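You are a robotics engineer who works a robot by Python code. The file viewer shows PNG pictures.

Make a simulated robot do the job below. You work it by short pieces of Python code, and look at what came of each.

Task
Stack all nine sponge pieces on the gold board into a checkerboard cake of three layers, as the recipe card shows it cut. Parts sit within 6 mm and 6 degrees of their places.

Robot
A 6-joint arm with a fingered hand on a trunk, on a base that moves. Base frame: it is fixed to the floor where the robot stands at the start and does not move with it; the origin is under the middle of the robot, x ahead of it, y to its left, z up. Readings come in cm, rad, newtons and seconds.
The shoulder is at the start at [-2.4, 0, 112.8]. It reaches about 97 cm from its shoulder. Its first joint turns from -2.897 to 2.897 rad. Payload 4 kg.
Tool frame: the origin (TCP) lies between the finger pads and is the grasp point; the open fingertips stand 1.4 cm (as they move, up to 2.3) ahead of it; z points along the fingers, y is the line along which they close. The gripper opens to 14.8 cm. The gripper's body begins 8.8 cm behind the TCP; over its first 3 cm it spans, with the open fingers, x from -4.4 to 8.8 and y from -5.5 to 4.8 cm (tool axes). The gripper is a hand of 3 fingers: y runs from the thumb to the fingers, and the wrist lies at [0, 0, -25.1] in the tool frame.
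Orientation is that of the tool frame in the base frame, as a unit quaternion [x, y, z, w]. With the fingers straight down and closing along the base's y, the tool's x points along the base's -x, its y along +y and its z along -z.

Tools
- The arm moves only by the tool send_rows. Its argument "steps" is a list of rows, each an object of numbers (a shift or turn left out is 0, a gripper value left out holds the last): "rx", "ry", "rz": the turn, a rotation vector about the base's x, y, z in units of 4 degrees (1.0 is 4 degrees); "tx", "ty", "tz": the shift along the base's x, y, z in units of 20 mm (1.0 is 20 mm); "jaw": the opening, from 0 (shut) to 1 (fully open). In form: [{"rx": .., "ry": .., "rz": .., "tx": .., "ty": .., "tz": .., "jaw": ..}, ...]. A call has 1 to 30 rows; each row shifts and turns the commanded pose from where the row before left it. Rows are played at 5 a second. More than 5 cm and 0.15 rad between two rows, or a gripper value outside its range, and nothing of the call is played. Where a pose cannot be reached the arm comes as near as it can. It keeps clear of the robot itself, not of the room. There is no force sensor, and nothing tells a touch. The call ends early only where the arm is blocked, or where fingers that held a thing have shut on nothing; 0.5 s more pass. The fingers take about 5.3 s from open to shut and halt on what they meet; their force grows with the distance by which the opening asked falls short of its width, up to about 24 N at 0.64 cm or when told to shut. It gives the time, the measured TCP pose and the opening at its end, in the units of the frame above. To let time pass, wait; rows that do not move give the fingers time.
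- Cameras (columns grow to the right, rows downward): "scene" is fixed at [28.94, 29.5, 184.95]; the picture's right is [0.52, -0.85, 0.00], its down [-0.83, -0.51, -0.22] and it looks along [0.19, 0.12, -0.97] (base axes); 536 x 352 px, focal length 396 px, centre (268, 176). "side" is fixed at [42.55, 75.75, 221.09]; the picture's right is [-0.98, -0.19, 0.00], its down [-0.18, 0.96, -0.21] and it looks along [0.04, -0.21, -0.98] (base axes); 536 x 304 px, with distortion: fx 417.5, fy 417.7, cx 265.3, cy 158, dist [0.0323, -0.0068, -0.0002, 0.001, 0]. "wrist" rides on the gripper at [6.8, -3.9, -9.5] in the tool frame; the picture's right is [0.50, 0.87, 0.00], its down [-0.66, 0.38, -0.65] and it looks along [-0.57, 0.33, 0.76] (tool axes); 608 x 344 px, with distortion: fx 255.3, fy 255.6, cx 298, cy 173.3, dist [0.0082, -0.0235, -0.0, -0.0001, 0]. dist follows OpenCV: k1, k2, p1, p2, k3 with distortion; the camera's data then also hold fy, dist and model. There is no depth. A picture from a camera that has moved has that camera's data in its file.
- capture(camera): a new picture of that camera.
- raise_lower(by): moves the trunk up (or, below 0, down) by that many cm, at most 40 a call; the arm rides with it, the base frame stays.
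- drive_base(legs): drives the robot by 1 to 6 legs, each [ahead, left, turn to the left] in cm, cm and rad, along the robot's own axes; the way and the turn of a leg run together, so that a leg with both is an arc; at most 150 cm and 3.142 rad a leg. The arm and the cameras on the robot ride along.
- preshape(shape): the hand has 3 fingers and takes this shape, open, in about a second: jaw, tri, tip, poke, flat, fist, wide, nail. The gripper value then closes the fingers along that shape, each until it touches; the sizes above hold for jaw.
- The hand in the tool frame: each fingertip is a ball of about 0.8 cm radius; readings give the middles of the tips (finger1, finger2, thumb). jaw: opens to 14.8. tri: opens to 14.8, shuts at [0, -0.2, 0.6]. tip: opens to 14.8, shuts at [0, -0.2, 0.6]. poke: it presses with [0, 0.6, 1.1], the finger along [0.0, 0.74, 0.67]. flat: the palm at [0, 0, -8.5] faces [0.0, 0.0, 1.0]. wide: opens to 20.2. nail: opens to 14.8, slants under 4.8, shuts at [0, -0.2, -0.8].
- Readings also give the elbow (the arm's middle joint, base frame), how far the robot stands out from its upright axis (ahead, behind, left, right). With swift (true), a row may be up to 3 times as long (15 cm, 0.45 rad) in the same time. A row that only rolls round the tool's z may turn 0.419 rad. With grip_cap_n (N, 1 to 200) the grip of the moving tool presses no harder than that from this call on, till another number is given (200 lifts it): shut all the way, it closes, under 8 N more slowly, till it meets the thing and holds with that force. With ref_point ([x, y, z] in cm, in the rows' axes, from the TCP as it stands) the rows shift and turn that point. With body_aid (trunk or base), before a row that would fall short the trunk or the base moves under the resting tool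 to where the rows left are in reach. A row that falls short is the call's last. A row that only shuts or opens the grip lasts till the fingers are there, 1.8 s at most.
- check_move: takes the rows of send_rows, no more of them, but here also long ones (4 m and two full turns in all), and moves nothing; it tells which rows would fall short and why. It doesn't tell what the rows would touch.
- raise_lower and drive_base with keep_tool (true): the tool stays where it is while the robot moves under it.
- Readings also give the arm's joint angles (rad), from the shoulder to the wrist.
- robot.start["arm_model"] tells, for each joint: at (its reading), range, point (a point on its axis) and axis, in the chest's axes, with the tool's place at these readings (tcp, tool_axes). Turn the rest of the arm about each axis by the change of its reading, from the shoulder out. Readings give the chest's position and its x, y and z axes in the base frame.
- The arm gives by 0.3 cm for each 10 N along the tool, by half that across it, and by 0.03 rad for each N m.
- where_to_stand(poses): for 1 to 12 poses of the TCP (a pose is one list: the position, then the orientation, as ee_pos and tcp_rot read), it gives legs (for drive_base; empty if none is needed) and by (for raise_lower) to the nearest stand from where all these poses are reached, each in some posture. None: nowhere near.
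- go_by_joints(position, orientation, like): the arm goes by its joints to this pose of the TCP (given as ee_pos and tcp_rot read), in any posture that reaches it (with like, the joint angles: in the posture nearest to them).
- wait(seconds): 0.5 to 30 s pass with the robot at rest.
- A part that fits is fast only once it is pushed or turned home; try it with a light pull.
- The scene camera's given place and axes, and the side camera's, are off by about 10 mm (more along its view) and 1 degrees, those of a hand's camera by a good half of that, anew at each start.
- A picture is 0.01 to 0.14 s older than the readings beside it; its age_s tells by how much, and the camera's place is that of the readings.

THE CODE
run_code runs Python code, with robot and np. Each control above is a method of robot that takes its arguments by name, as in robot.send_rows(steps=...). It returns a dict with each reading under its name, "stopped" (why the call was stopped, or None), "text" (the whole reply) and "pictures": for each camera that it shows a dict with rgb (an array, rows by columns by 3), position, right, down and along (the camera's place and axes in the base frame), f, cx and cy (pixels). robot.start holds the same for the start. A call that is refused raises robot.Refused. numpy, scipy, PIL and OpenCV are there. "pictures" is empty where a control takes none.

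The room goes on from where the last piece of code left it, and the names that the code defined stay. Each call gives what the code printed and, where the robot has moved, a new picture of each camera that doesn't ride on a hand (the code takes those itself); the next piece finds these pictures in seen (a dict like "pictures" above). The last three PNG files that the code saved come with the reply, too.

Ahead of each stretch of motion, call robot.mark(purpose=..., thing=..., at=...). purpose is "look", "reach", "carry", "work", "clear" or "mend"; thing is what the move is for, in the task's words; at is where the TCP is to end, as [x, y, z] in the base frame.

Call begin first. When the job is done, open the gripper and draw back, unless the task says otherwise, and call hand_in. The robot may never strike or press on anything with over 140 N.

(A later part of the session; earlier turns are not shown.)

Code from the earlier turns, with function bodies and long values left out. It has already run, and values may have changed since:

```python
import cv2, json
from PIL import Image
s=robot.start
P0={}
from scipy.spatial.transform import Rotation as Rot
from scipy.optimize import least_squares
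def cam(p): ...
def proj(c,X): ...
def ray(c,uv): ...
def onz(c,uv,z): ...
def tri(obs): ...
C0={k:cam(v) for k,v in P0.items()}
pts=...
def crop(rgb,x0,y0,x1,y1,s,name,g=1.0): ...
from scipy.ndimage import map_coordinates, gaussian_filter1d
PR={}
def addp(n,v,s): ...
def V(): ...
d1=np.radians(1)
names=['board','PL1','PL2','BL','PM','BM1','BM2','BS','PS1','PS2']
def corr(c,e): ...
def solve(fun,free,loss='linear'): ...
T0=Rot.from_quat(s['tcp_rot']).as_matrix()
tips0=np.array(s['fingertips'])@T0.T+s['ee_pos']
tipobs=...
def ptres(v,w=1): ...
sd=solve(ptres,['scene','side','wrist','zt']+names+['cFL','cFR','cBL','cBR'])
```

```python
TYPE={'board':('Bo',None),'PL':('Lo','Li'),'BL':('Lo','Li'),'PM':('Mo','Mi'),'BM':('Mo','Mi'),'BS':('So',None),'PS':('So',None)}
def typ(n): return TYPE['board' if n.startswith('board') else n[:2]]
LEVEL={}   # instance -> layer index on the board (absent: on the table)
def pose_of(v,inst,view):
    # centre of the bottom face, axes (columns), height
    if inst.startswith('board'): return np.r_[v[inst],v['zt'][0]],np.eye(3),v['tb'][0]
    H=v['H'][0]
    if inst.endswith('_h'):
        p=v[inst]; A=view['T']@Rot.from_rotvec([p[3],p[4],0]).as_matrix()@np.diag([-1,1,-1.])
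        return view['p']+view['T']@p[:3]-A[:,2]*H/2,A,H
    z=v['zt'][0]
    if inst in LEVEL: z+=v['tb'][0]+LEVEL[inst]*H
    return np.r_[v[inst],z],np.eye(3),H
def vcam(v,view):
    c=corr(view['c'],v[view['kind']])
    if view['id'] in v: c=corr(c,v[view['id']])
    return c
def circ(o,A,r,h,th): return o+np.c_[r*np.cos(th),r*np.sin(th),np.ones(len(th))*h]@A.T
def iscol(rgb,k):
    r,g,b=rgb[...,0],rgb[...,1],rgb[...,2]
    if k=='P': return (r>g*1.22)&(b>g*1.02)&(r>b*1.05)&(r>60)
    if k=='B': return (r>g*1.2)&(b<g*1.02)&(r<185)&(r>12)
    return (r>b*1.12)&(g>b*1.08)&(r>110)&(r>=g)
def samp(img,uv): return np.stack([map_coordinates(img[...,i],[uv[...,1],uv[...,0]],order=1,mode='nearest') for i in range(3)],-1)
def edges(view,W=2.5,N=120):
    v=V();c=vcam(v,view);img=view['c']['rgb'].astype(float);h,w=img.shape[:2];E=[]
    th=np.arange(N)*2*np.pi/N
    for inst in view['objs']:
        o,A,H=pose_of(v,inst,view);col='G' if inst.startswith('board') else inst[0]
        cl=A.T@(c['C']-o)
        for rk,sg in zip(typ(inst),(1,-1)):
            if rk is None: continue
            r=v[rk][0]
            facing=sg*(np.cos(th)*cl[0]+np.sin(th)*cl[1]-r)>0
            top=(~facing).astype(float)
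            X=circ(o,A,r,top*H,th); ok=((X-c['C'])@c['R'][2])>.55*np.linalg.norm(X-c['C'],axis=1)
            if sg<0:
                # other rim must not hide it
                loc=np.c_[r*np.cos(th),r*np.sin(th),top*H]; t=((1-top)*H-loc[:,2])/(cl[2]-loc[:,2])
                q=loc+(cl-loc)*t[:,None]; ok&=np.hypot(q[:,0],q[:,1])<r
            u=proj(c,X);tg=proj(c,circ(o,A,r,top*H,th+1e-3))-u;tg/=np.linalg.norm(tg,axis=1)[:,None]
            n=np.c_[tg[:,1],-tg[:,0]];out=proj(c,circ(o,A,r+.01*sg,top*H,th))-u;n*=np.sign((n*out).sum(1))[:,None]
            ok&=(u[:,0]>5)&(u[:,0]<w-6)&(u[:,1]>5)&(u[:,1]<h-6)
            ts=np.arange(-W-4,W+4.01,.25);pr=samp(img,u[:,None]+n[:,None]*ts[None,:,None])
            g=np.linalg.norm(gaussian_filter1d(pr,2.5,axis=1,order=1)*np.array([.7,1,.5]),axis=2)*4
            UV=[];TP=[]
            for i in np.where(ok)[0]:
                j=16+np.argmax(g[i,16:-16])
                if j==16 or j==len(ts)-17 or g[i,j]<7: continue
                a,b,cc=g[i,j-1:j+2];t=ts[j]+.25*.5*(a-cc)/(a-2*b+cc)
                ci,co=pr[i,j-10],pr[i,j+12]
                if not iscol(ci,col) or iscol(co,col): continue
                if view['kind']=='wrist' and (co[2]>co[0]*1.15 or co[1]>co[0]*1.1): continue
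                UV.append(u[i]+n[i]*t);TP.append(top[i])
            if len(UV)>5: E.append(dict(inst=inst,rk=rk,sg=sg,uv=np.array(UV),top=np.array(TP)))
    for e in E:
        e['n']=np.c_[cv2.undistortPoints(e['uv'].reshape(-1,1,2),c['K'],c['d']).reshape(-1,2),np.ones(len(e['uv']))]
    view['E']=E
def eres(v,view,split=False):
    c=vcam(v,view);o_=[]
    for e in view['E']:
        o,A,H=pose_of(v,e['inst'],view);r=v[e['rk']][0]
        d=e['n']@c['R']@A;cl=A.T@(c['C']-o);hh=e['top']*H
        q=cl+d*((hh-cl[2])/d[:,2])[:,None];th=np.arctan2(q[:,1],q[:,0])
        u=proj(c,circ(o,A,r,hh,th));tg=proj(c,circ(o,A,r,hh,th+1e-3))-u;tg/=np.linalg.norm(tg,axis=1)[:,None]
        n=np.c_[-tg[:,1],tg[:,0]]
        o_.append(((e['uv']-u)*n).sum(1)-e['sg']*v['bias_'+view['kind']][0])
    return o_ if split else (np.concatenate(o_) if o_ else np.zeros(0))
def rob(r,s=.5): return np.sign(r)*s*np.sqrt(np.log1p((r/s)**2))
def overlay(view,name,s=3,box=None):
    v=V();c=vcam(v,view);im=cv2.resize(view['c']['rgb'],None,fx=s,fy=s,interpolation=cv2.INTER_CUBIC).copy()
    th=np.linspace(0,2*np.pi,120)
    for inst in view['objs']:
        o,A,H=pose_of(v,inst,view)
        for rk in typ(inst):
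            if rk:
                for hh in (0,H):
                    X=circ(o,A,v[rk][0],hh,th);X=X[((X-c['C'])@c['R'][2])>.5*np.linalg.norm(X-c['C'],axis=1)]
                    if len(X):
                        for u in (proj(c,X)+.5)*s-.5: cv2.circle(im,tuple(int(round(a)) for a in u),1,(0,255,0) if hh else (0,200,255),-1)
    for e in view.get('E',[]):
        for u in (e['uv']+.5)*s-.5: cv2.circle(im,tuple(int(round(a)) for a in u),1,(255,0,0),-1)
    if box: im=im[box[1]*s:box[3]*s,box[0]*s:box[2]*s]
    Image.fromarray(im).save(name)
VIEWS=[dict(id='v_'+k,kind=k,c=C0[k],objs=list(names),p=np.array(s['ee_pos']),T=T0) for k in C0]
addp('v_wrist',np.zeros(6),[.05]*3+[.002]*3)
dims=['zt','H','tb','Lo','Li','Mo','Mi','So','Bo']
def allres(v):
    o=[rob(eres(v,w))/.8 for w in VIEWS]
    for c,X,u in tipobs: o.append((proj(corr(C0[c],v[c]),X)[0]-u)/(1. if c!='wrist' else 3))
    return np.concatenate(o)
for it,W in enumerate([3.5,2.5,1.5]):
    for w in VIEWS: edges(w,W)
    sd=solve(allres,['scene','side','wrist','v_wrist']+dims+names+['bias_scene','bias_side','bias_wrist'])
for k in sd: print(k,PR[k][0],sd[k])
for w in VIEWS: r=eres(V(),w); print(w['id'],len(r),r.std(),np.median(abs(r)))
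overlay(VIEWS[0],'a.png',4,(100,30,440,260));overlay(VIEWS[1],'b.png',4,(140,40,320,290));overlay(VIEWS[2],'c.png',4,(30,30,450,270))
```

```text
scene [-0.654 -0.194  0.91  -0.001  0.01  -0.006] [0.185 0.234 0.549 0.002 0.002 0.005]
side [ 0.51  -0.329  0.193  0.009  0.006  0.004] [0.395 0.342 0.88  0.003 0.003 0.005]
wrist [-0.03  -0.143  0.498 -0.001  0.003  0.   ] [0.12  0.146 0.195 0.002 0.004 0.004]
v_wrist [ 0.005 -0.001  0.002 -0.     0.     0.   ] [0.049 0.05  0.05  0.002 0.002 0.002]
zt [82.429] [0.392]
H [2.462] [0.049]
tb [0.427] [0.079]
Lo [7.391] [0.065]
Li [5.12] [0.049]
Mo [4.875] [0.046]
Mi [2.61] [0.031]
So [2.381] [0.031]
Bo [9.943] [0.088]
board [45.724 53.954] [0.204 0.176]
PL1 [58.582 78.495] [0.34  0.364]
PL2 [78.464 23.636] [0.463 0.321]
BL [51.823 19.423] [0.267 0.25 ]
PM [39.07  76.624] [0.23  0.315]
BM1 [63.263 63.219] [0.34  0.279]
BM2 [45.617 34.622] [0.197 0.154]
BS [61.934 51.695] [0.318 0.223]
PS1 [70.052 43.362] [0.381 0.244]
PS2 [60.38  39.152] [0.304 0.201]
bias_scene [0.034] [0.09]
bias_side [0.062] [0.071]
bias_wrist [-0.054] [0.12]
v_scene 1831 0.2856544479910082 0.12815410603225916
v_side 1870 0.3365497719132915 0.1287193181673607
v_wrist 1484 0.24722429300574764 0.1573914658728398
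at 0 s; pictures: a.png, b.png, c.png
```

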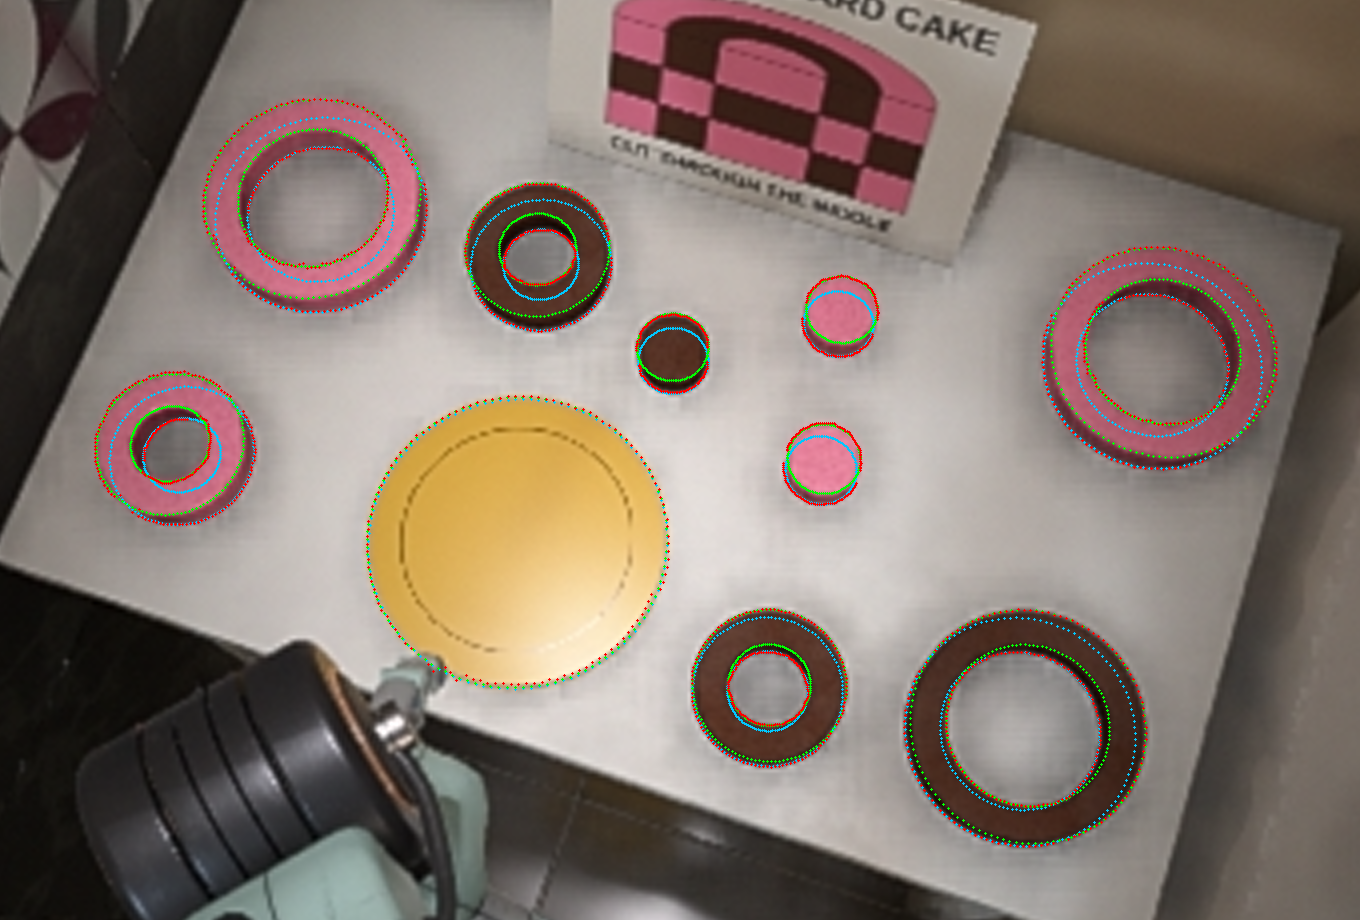

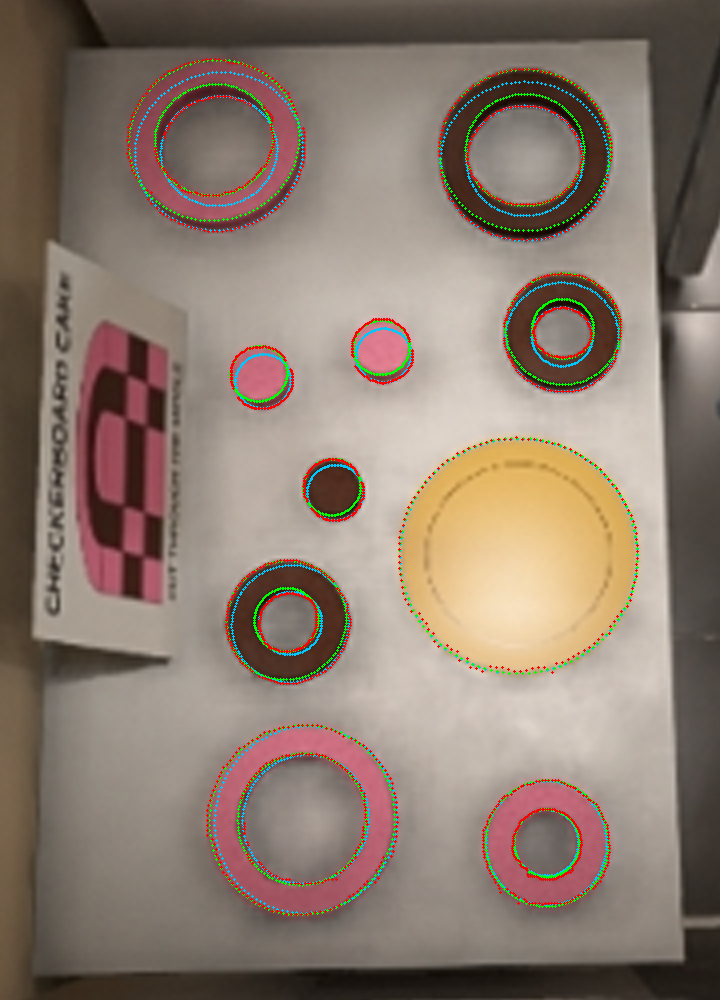

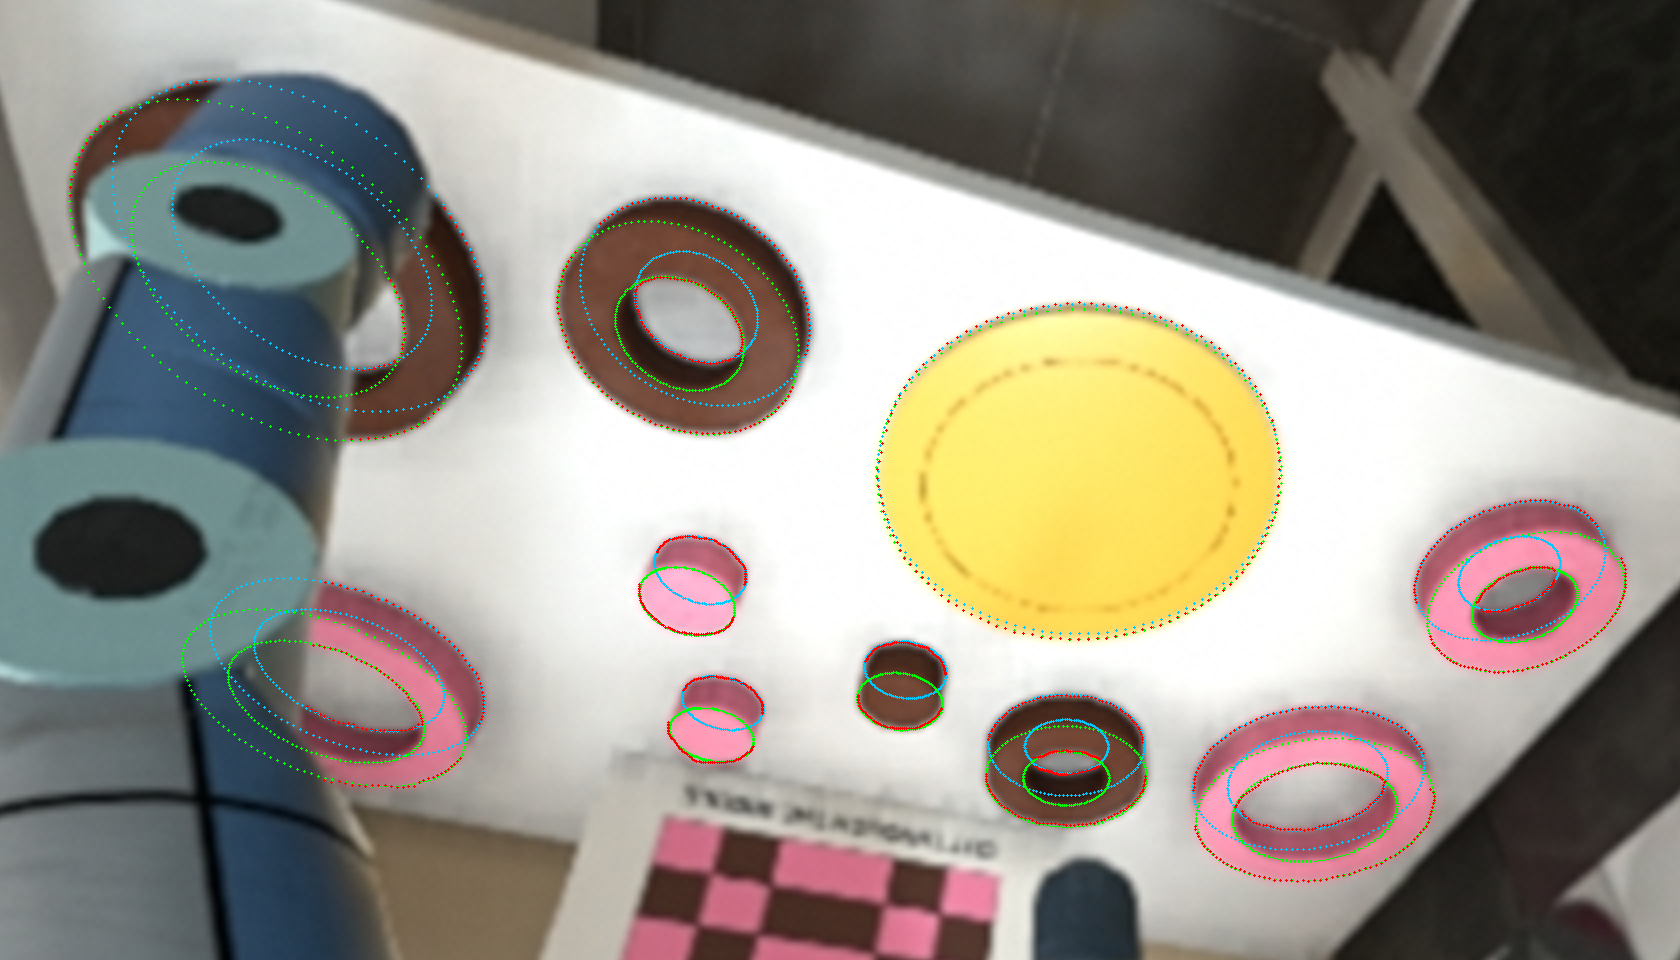

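```python
v=V();cs={w['kind']:vcam(v,w) for w in VIEWS};zt=v['zt'][0]
px=lambda u:(np.array(u)+.5)/3-.5
cor={k:np.mean([onz(cs[c],px(u),zt)[0] for c,u in zip(['scene','side'],pts[k])],0) for k in ['cFL','cFR','cBL','cBR']}
wv=cor['cFL']-cor['cFR'];wv/=np.linalg.norm(wv);uv_=np.array([wv[1],-wv[0],0]);O=cor['cFR']
tf=lambda X:np.array([(X-O)@uv_,(X-O)@wv,X[2]])
print(O,uv_,np.arctan2(uv_[1],uv_[0]))
for k in cor: print(k,tf(cor[k]))
for k in names: print(k,tf(np.r_[v[k],zt]))
CARD={}
for k in ['cardTL','cardTR','cardBL','cardBR']:
    X,e=tri([(cs[c],px(u)) for c,u in zip(['scene','side','wrist'],pts[k]) if u]);CARD[k]=X;print(k,X,tf(X),e)
q=lambda u:(np.array(u)+.5)/4-.5+[130,0]
for n,u,z in [('fridge foot',(740,432),2),('fridge foot2',(708,432),2),('left skirting',(1100,1072),0),('cart wheel',(1425,715),0),('cart corner',(1456,600),75),('cart wheel2',(1465,1012),0)]: print(n,tf(onz(cs['side'],q(u),z)[0]))
for z in (60,80,100,120): print(z,tf(onz(cs['side'],q((892,0)),z)[0]),tf(onz(cs['side'],px((410,0)),z)[0]))
print('scene fridge foot',tf(onz(cs['scene'],px((1010,905)),2)[0]),tf(onz(cs['scene'],px((1018,872)),2)[0]))
print('robot',tf(np.zeros(3)))
def qdown(yaw): return (Rot.from_euler('z',yaw,degrees=True)*Rot.from_quat([0,1,0,0])).as_quat()
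poses=[[*map(float,v[k]),zt+1.8,*map(float,qdown(12))] for k in names]+[[*map(float,v['board']),zt+16,*map(float,qdown(12))]]
r=robot.where_to_stand(poses=poses);print(r['text'])
```

```text
[43.265  6.291 82.429] [0.977 0.212 0.   ] 0.2131692070844248
cFL [-0.    78.788 82.429]
cFR [ 0.     0.    82.429]
cBL [51.443 78.807 82.429]
cBR [51.592 -0.276 82.429]
board [12.487 46.065 82.429]
PL1 [30.246 67.33  82.429]
PL2 [38.072  9.506 82.429]
BL [11.143 11.025 82.429]
PM [10.78  69.629 82.429]
BM1 [31.589 51.409 82.429]
BM2 [ 8.293 27.193 82.429]
BS [27.852 40.427 82.429]
PS1 [34.023 30.565 82.429]
PS2 [23.68  28.496 82.429]
cardTL [ 78.177  69.403 101.173] [ 47.473  54.299 101.173] [array([ 0.2, -0.2]), array([0.2, 0.2])]
cardTR [ 84.279  40.257 101.488] [ 47.271  24.521 101.488] [array([-0.1,  0.5]), array([-0.3,  0.3]), array([-0.5,  0.3])]
cardBL [72.313 68.06  81.254] [41.458 54.226 81.254] [array([ 0.8, -0.6]), array([0.6, 0.5])]
cardBR [77.493 38.722 83.183] [40.315 24.456 83.183] [array([-0.4,  0.1]), array([-0.2,  0.1]), array([-0.5, -0. ])]
fridge foot [-13.891  -5.04    2.   ]
fridge foot2 [-9.515 -5.145  2.   ]
left skirting [-55.928  80.604   0.   ]
cart wheel [-102.547   35.688    0.   ]
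cart corner [-67.153  36.351  75.   ]
cart wheel2 [-102.569   73.887    0.   ]
60 [-24.724 -33.136  60.   ] [ 67.025 -35.31   60.   ]
80 [-19.978 -20.609  80.   ] [ 60.372 -22.513  80.   ]
100 [-15.231  -8.082 100.   ] [ 53.719  -9.716 100.   ]
120 [-10.485   4.445 120.   ] [ 47.065   3.082 120.   ]
scene fridge foot [-13.486  -4.663   2.   ] [-8.645 -4.431  2.   ]
robot [-43.617   3.005   0.   ]
legs: [[22.5, 37.5, 0.0]]
by: -10.0
at 0 s; pictures: scene, side
```

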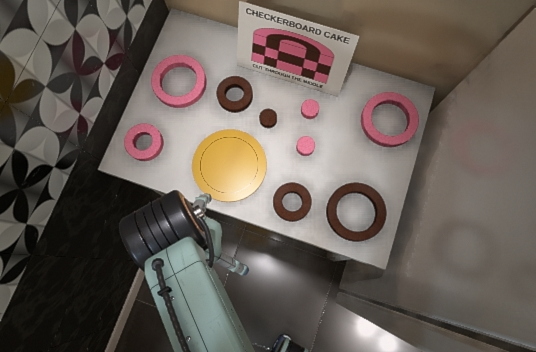

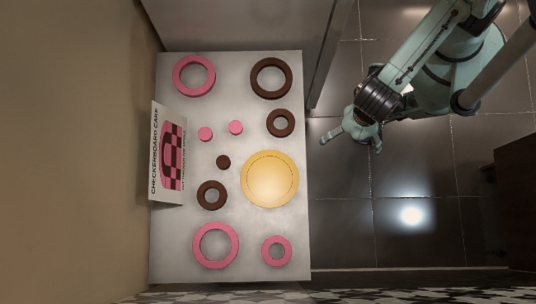

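```python
am=s['arm_model']
def fk(qj):
    R=np.eye(3);t=np.zeros(3);P=[]
    for i in range(7):
        a=np.array(am['axis'][i]);p=np.array(am['point'][i]);P.append(R@p+t)
        if np.linalg.norm(a)<.5: continue
        Ri=Rot.from_rotvec(a/np.linalg.norm(a)*(qj[i]-am['at'][i])).as_matrix();t=R@(p-Ri@p)+t;R=R@Ri
    return R@np.array(am['tcp'])+t,R@np.array(am['tool_axes']).T,np.array(P)
CA=np.array(s['chest axes']).T;CP=np.array(s['chest position'])
def ik(b,X,yaw=0):
    Td=Rot.from_quat(qdown(yaw)).as_matrix()
    def f(x):
        p,T,_=fk(np.insert(x,2,0));return np.r_[CA@p+CP+[b[0],b[1],0]-X,30*Rot.from_matrix(CA@T@Td.T).as_rotvec()]
    r=least_squares(f,np.delete(am['at'],2));return r.x.round(2),round(r.cost,3)
b=(15,34)
for k in names: print(k,ik(b,np.r_[v[k],zt+2.3]),ik(b,np.r_[v[k],zt+14]))
print(ik((2,22),np.array(s['ee_pos'])))
for z in (5,15,25): print(z,onz(cs['scene'],px((855,1005)),z)[0],onz(cs['side'],q((953,265)),z)[0],onz(cs['side'],q((890,560)),z)[0])
for z in (70,85,95): print(z,onz(cs['side'],q((1128,345)),z)[0],onz(cs['side'],q((1168,262)),z)[0],onz(cs['side'],q((1222,205)),z)[0],onz(cs['side'],q((1342,410)),z)[0])
crop(P0['side']['rgb'],310,0,536,170,7,'c.png',0.55)
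crop(P0['scene']['rgb'],180,230,440,352,6,'a.png',0.55)
```

```text
board (array([-0.54,  0.49,  2.22, -0.21,  0.32, -0.83]), np.float64(0.0)) (array([-0.56,  0.21,  2.19, -0.12,  0.64, -0.92]), np.float64(0.0))
PL1 (array([-0.77,  0.96,  1.18, -0.11,  0.91, -0.74]), np.float64(0.0)) (array([-0.79,  0.79,  1.15, -0.1 ,  1.11, -0.74]), np.float64(0.0))
PL2 (array([ 0.16,  1.  ,  1.01,  0.02,  1.  , -1.74]), np.float64(0.0)) (array([ 0.16,  0.85,  0.97,  0.02,  1.2 , -1.74]), np.float64(0.0))
BL (array([ 0.35,  0.52,  2.12, -3.02, -0.38,  1.11]), np.float64(0.0)) (array([ 0.37,  0.26,  2.09, -3.07, -0.67,  1.15]), np.float64(0.0))
PM (array([-1.01,  0.7 ,  1.82, -0.21,  0.57, -0.39]), np.float64(0.0)) (array([-1.04,  0.48,  1.79, -0.16,  0.81, -0.43]), np.float64(0.0))
BM1 (array([-0.52,  0.81,  1.47, -0.1 ,  0.76, -0.98]), np.float64(0.0)) (array([-0.54,  0.62,  1.44, -0.08,  0.97, -0.99]), np.float64(0.0))
BM2 (array([-0.02,  0.41,  2.4 , -0.01,  0.2 , -1.54]), np.float64(0.0)) (array([-0.02,  0.07,  2.37, -0.01,  0.57, -1.54]), np.float64(0.0))
BS (array([-0.35,  0.68,  1.73, -0.08,  0.61, -1.16]), np.float64(0.0)) (array([-0.36,  0.47,  1.7 , -0.06,  0.84, -1.18]), np.float64(0.0))
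PS1 (array([-0.16,  0.79,  1.48, -0.03,  0.75, -1.39]), np.float64(0.0)) (array([-0.17,  0.6 ,  1.45, -0.03,  0.96, -1.39]), np.float64(0.0))
PS2 (array([-0.11,  0.6 ,  1.9 , -0.03,  0.51, -1.44]), np.float64(0.0)) (array([-0.11,  0.37,  1.87, -0.02,  0.77, -1.44]), np.float64(0.0))
(array([-0.74, -0.19,  2.07, -0.1 ,  1.16, -0.8 ]), np.float64(0.0))
5 [ 7.788 11.561  5.   ] [  6.269 -29.671   5.   ] [ 8.389 13.28   5.   ]
15 [ 8.969 12.605 15.   ] [  7.929 -24.81   15.   ] [ 9.951 16.151 15.   ]
25 [10.15  13.649 25.   ] [  9.589 -19.95   25.   ] [11.513 19.023 25.   ]
70 [-0.345  6.906 70.   ] [-3.01  -2.144 70.   ] [-7.347 -8.911 70.   ] [-20.655   9.658  70.   ]
85 [ 3.874 13.701 85.   ] [ 1.473  5.55  85.   ] [-2.432 -0.544 85.   ] [-14.418  16.18   85.   ]
95 [ 6.686 18.232 95.   ] [ 4.462 10.68  95.   ] [ 0.844  5.034 95.   ] [-10.26   20.528  95.   ]
at 0 s; pictures: c.png, a.png
```

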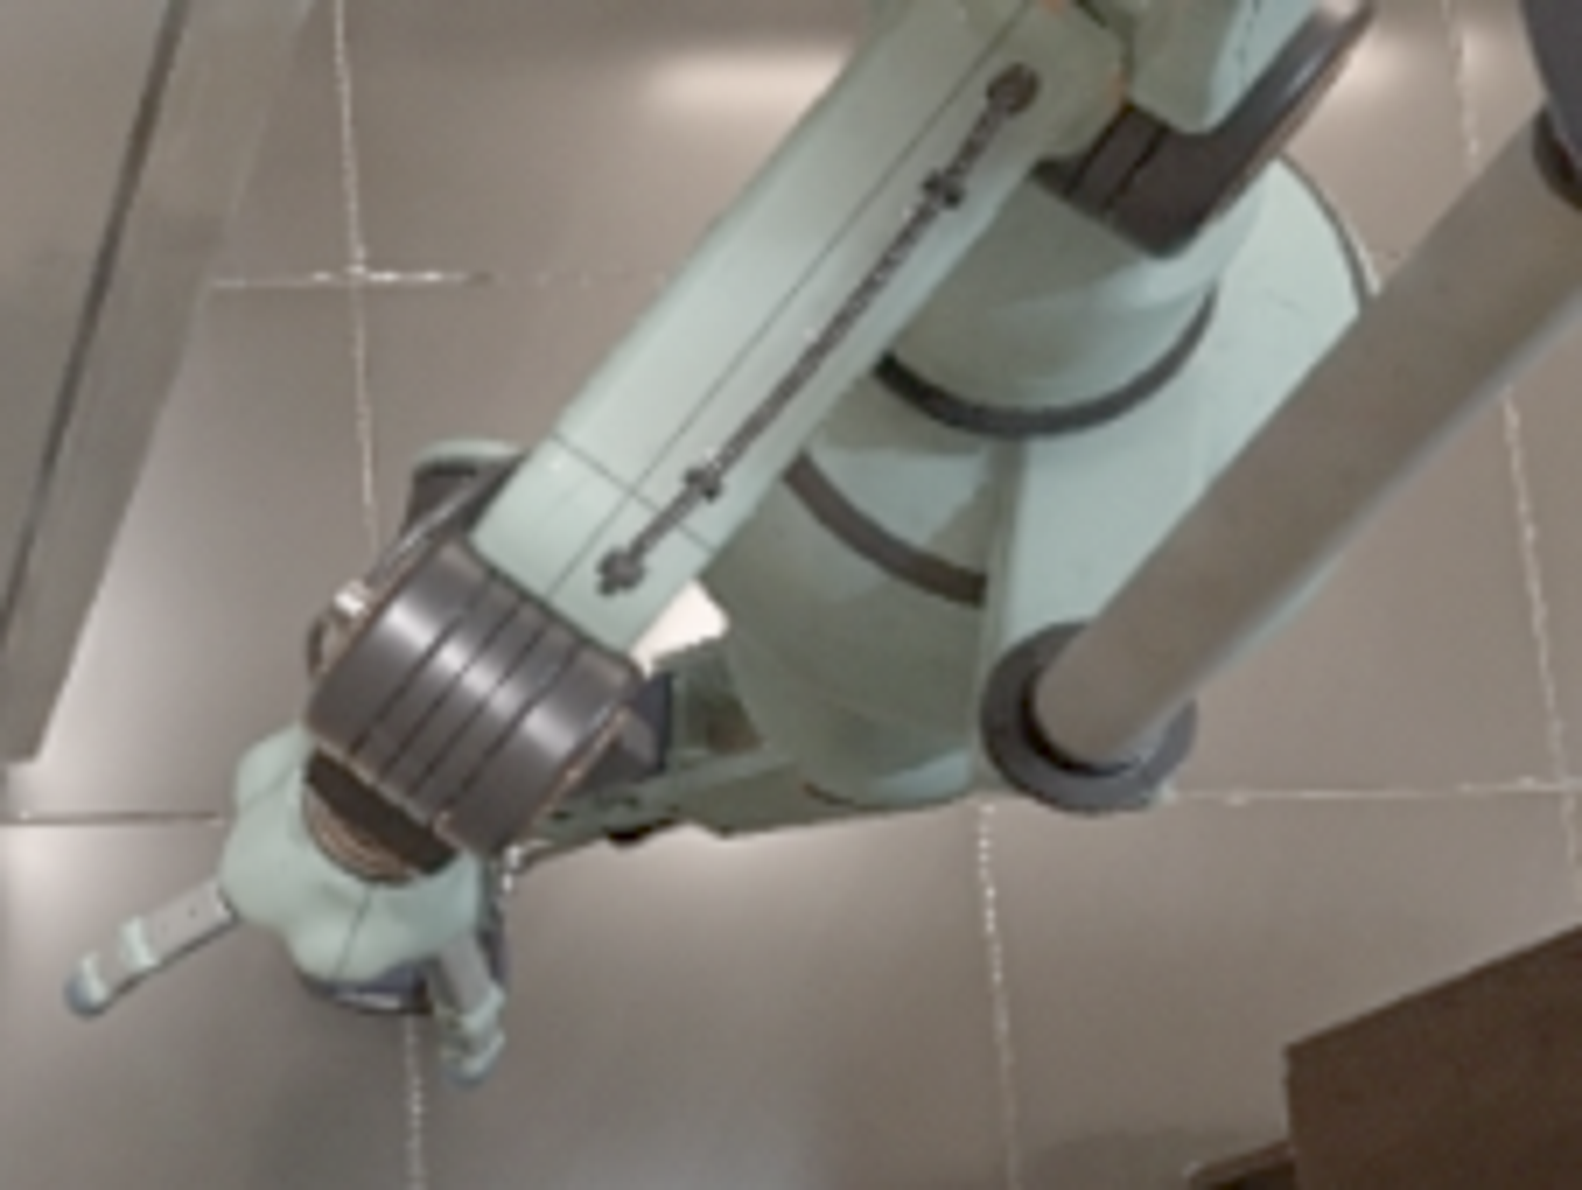

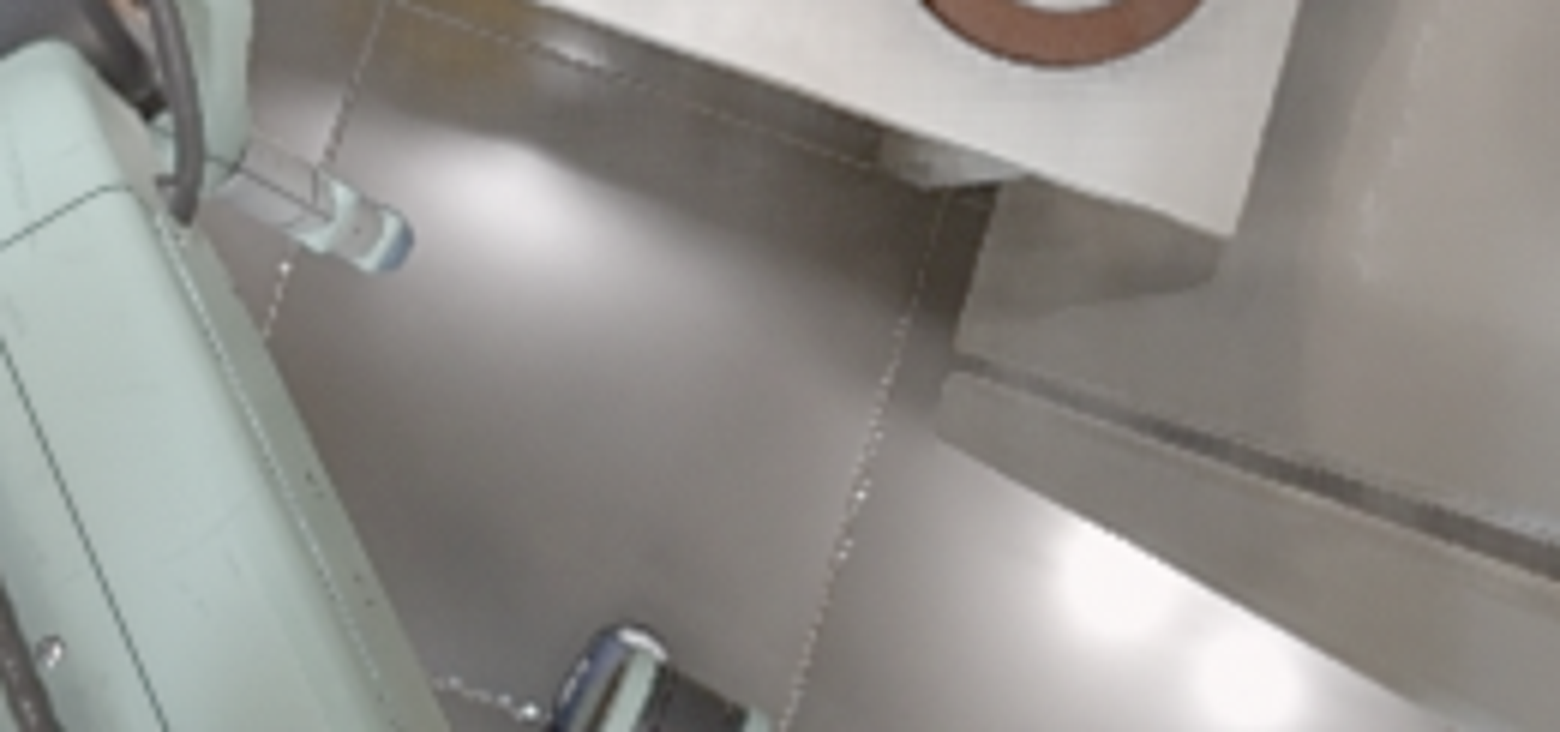

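```python
def show(r): print({k:r[k] for k in ['stopped','t','ee_pos','tcp_rot','grip_width','fingertips','joint angles','robot x, y, heading','chest position'] if k in r})
robot.mark(purpose='reach',thing='small pink sponge disc',at=[float(v['PS2'][0]),float(v['PS2'][1]),float(zt+2.7)])
r=robot.drive_base(legs=[[4,27,0]],keep_tool=True);show(r)
if not r['stopped']:
    r=robot.drive_base(legs=[[9,6,0]]);show(r)
print(r['text'])
w=robot.capture(camera='wrist');print(w['text']);p=w['pictures']['wrist'];Image.fromarray(p['rgb']).resize((1216,688)).save('a.png')
print(Rot.from_quat(r['tcp_rot']).inv().apply(p['position']-r['ee_pos']))
```

```text
{'stopped': None, 't': 0.5, 'ee_pos': [26.05, 42.56, 114.9], 'tcp_rot': [0.0, 1.0, 0.0, 0.001], 'grip_width': 14.81, 'fingertips': [[7.14, 4.09, 0.62], [-7.09, 4.07, 0.6], [-0.01, -8.17, 0.55]], 'joint angles': [-1.044, 0.298, 0.0, 1.497, -0.119, 1.279, -0.496], 'robot x, y, heading': [0.09, -0.16, -0.001], 'chest position': [-5.41, -0.07, 113.14]}
{'stopped': 'stopped in leg 1: the robot was blocked; the commanded pose is now the measured one', 't': 5.8, 'ee_pos': [29.19, 44.59, 114.79], 'tcp_rot': [0.0, 1.0, 0.0, 0.001], 'grip_width': 14.81, 'fingertips': [[7.14, 4.09, 0.62], [-7.09, 4.07, 0.6], [-0.01, -8.17, 0.55]], 'joint angles': [-1.044, 0.3, 0.0, 1.497, -0.119, 1.279, -0.496], 'robot x, y, heading': [2.77, 2.08, -0.002], 'chest position': [-2.37, 2.07, 113.2]}
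t: 5.8
ee_pos: [29.19, 44.59, 114.79]
tcp_rot: [0.0, 1.0, 0.0, 0.001]
grip_width: 14.81
shape: jaw
fingertips: [[7.14, 4.09, 0.62], [-7.09, 4.07, 0.6], [-0.01, -8.17, 0.55]]
joint angles: [-1.044, 0.3, 0.0, 1.497, -0.119, 1.279, -0.496]
elbow: [12.59, 14.94, 146.19]
trunk travel left (down, up): [-27.7, 4.0]
robot x, y, heading: [2.77, 2.08, -0.002]
stands out: [34.4, 27.6, 47.8, 26.0]
chest position: [-2.37, 2.07, 113.2]
chest axes: [[0.9915, -0.0007, -0.1303], [0.0006, 1.0, -0.0002], [0.1303, 0.0001, 0.9915]]
stopped in leg 1: the robot was blocked; the commanded pose is now the measured one
taken
[ 6.611 -3.87  -9.453]
at 6 s; pictures: scene, side, a.png
```

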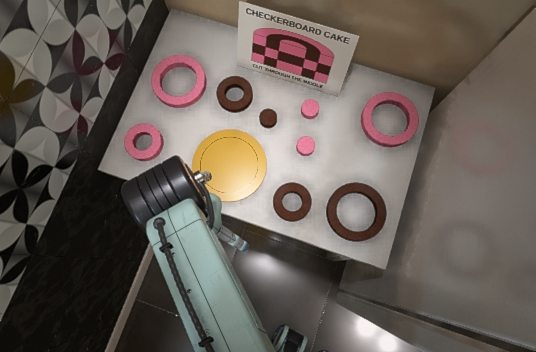

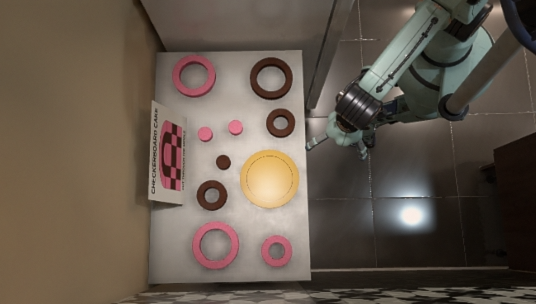

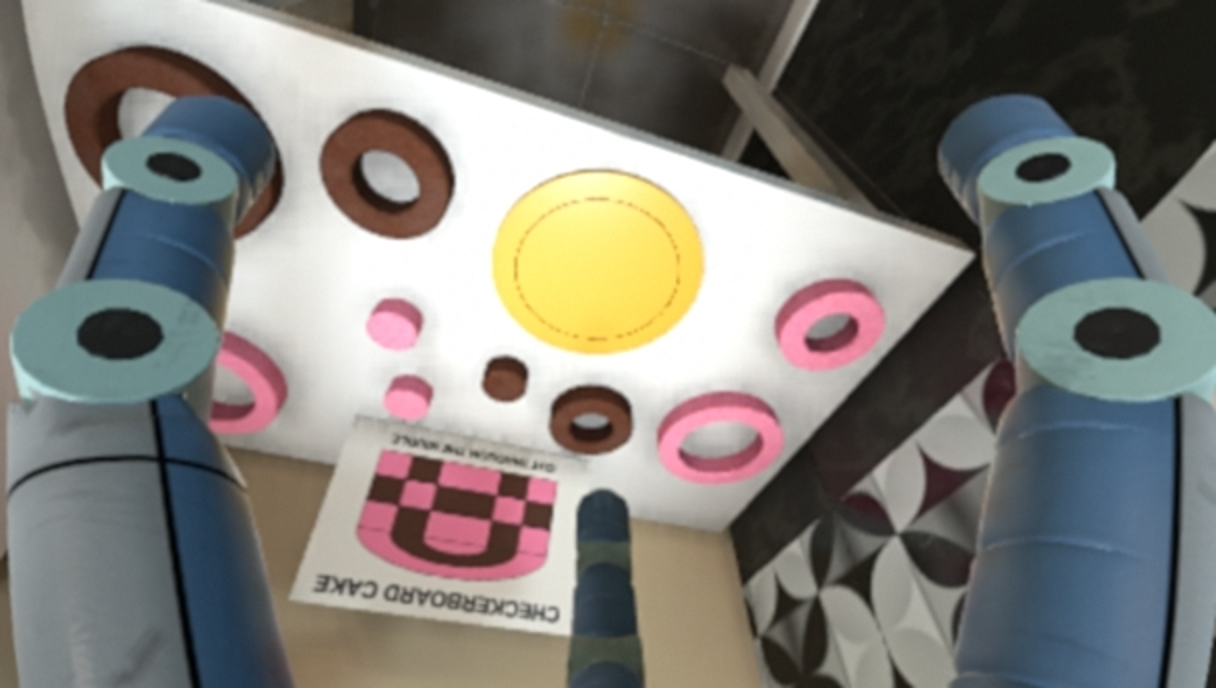

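```python
P1=dict(seen)
a=np.hstack([P0['side']['rgb'][0:200,290:536],P1['side']['rgb'][0:200,290:536]]);crop(a,0,0,a.shape[1],200,4,'a.png',.5)
a=np.vstack([P0['scene']['rgb'][150:352,60:536],P1['scene']['rgb'][150:352,60:536]]);crop(a,0,0,a.shape[1],a.shape[0],3,'b.png',.5)
crop(P1['side']['rgb'],300,0,536,170,7,'c.png',0.5)
print([m for m in dir(robot) if not m.startswith('_')])
print(robot.where_to_stand(poses=poses)['text'])
```

```text
['Refused', 'start']
legs: [[15.0, 37.5, 0.0]]
by: 0.0
at 6 s; pictures: scene, side, a.png, b.png, c.png
```

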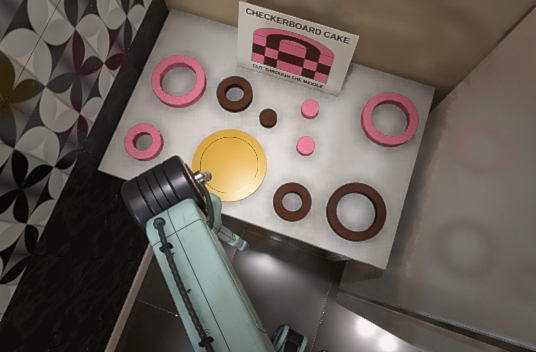

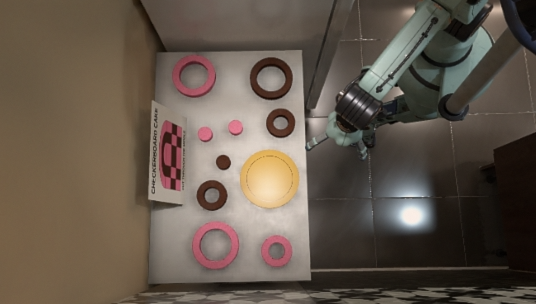

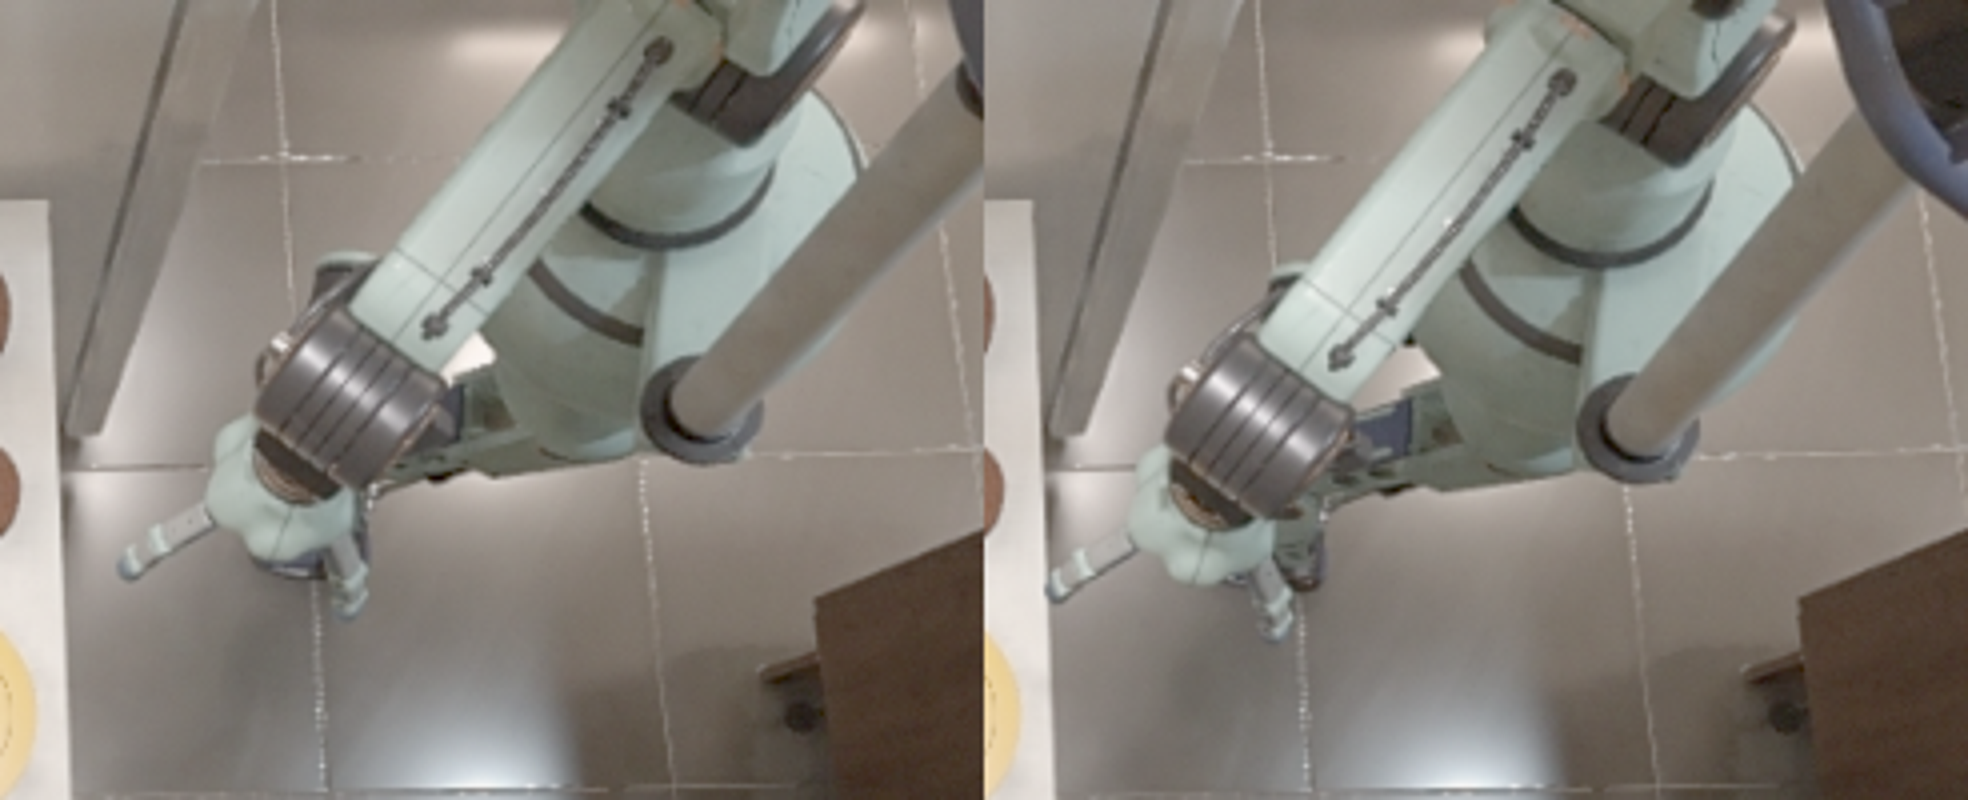

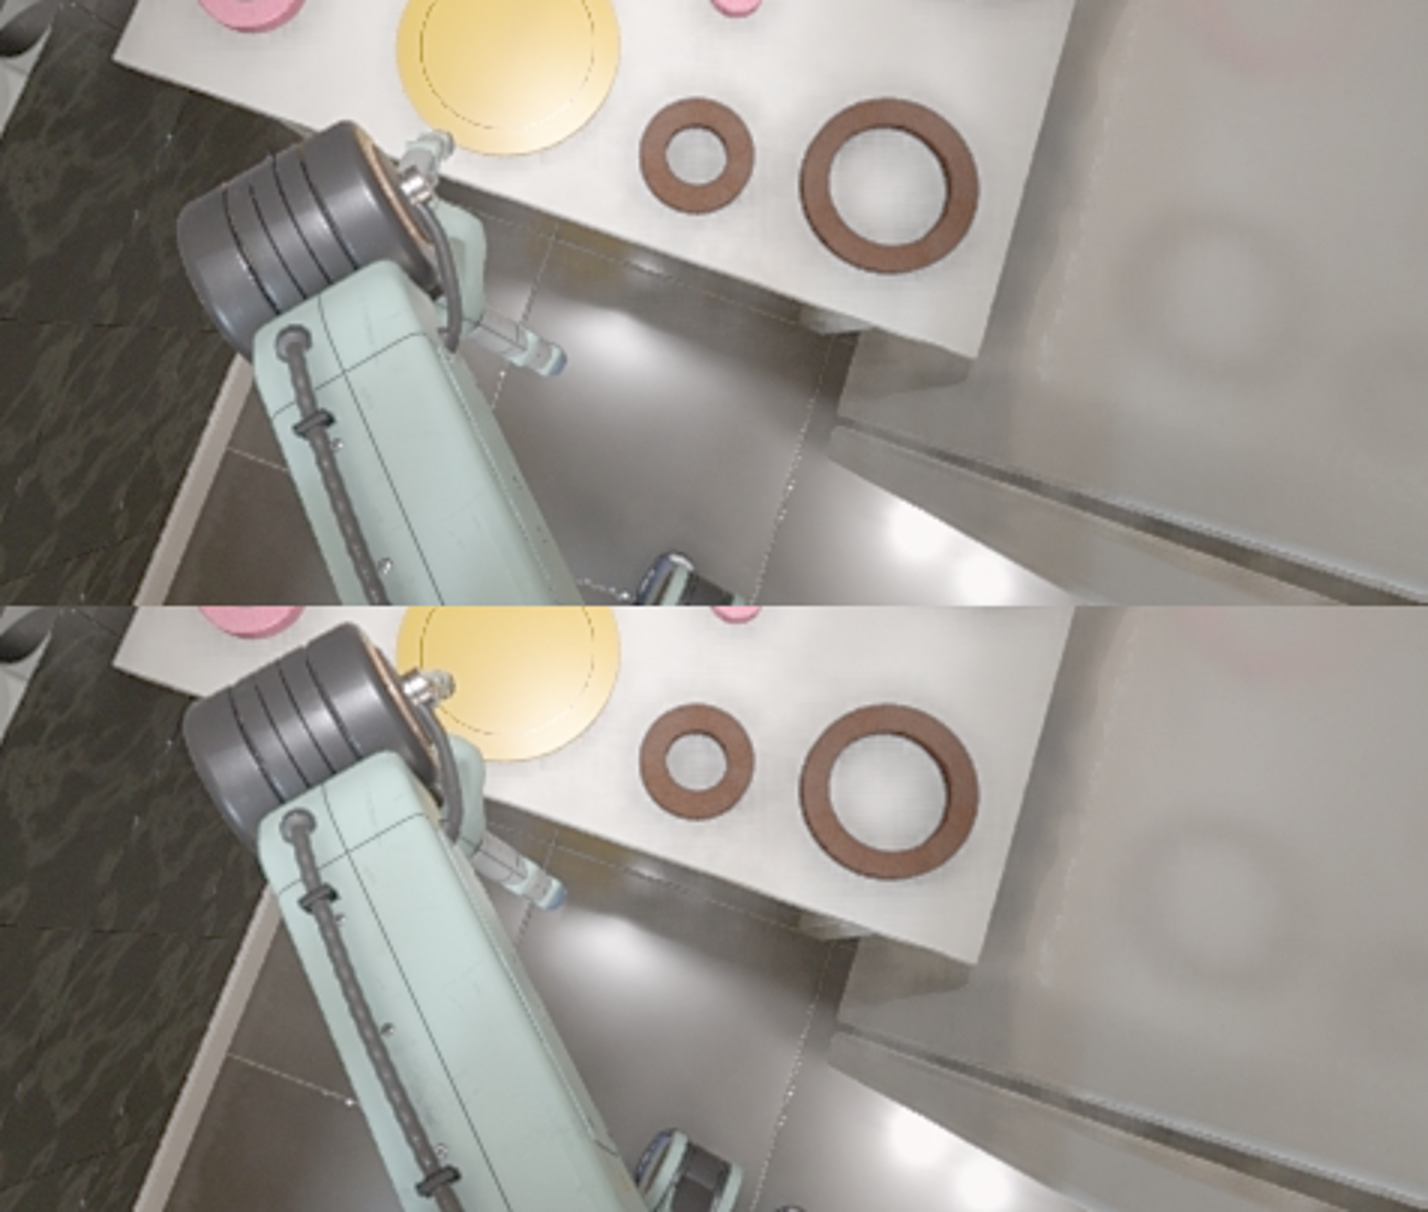

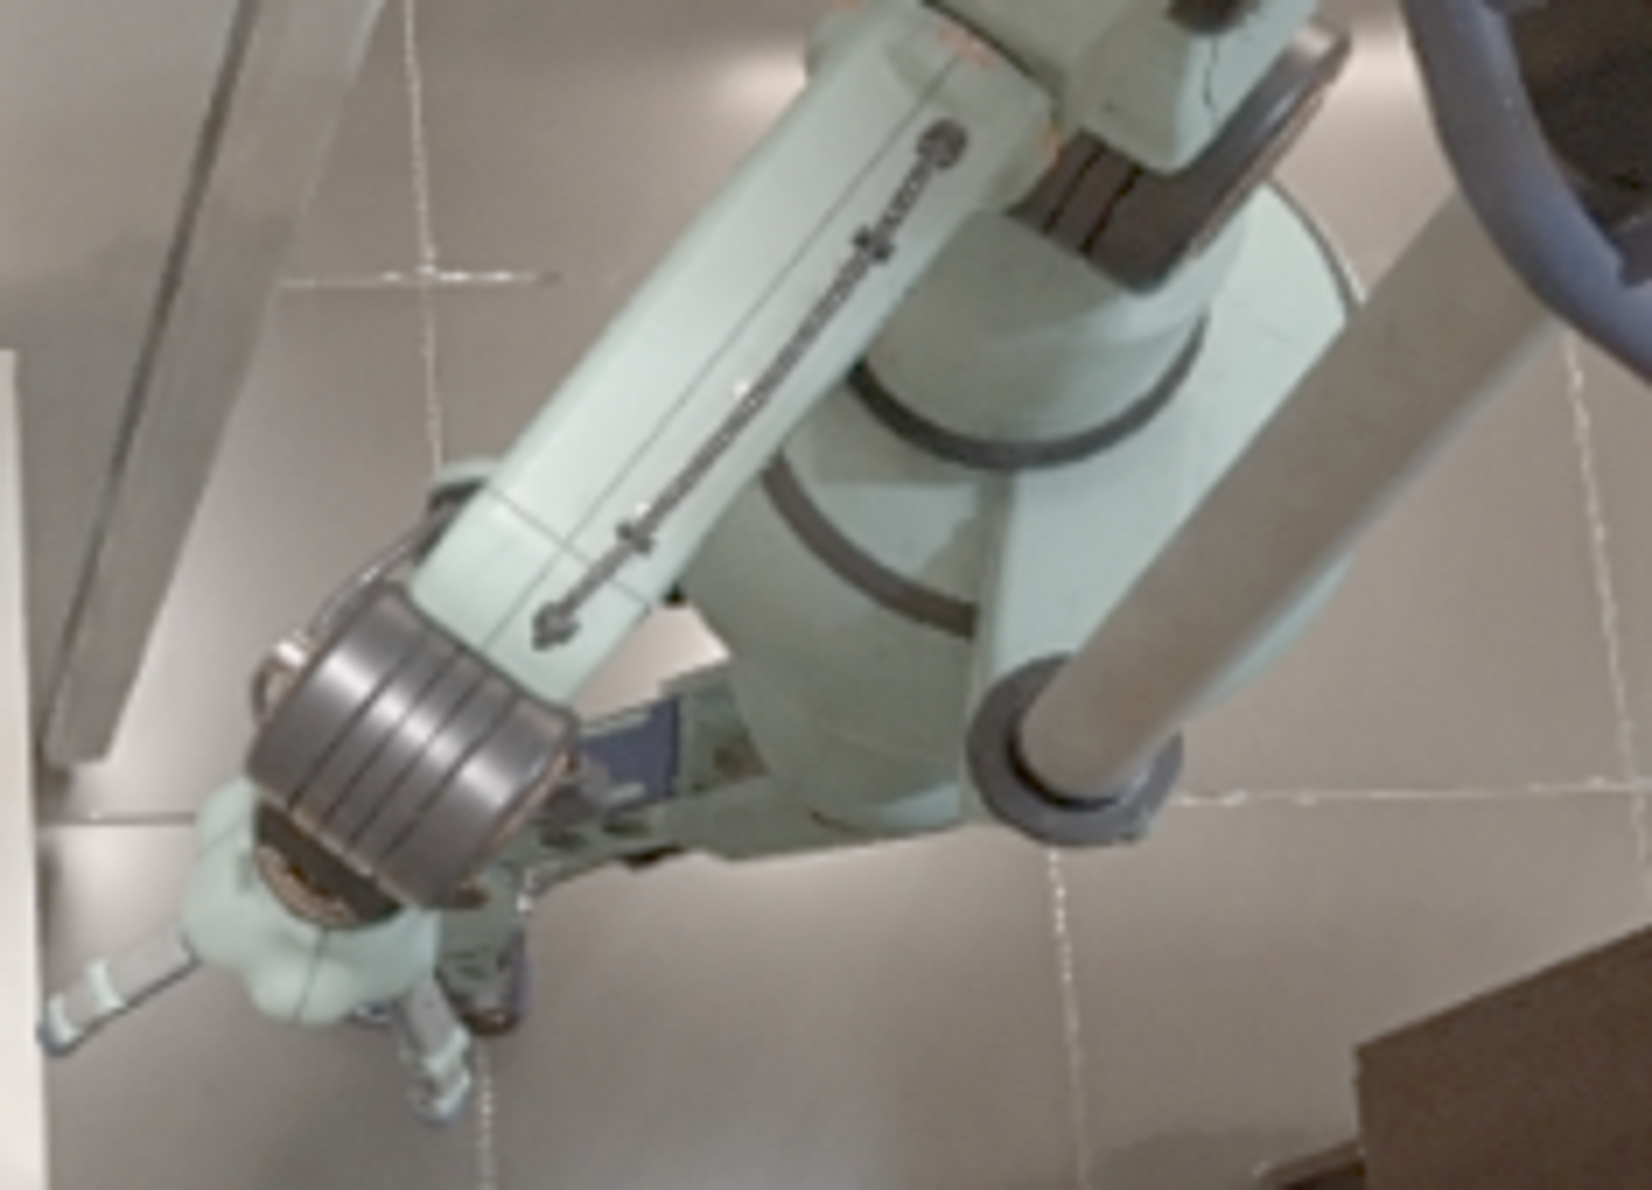

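```python
W1=(w,r)
robot.mark(purpose='reach',thing='small pink sponge disc',at=[float(v['PS2'][0]),float(v['PS2'][1]),float(zt+2.7)])
r=robot.drive_base(legs=[[0,20,0]],keep_tool=True);print(r['text'])
```

```text
t: 6.8
ee_pos: [29.23, 44.46, 114.85]
tcp_rot: [0.0, 1.0, 0.0, 0.001]
grip_width: 14.81
shape: jaw
fingertips: [[7.14, 4.09, 0.62], [-7.09, 4.07, 0.6], [-0.01, -8.17, 0.55]]
joint angles: [-1.042, 0.293, 0.0, 1.506, -0.119, 1.278, -0.499]
elbow: [12.51, 14.44, 146.28]
trunk travel left (down, up): [-27.7, 4.0]
robot x, y, heading: [3.29, 2.13, -0.001]
stands out: [34.4, 27.6, 47.6, 26.0]
chest position: [-2.19, 2.23, 113.17]
chest axes: [[0.9915, -0.0006, -0.1304], [0.0006, 1.0, -0.0002], [0.1304, 0.0002, 0.9915]]
cut short: leg 1
at 7 s; pictures: scene, side
```

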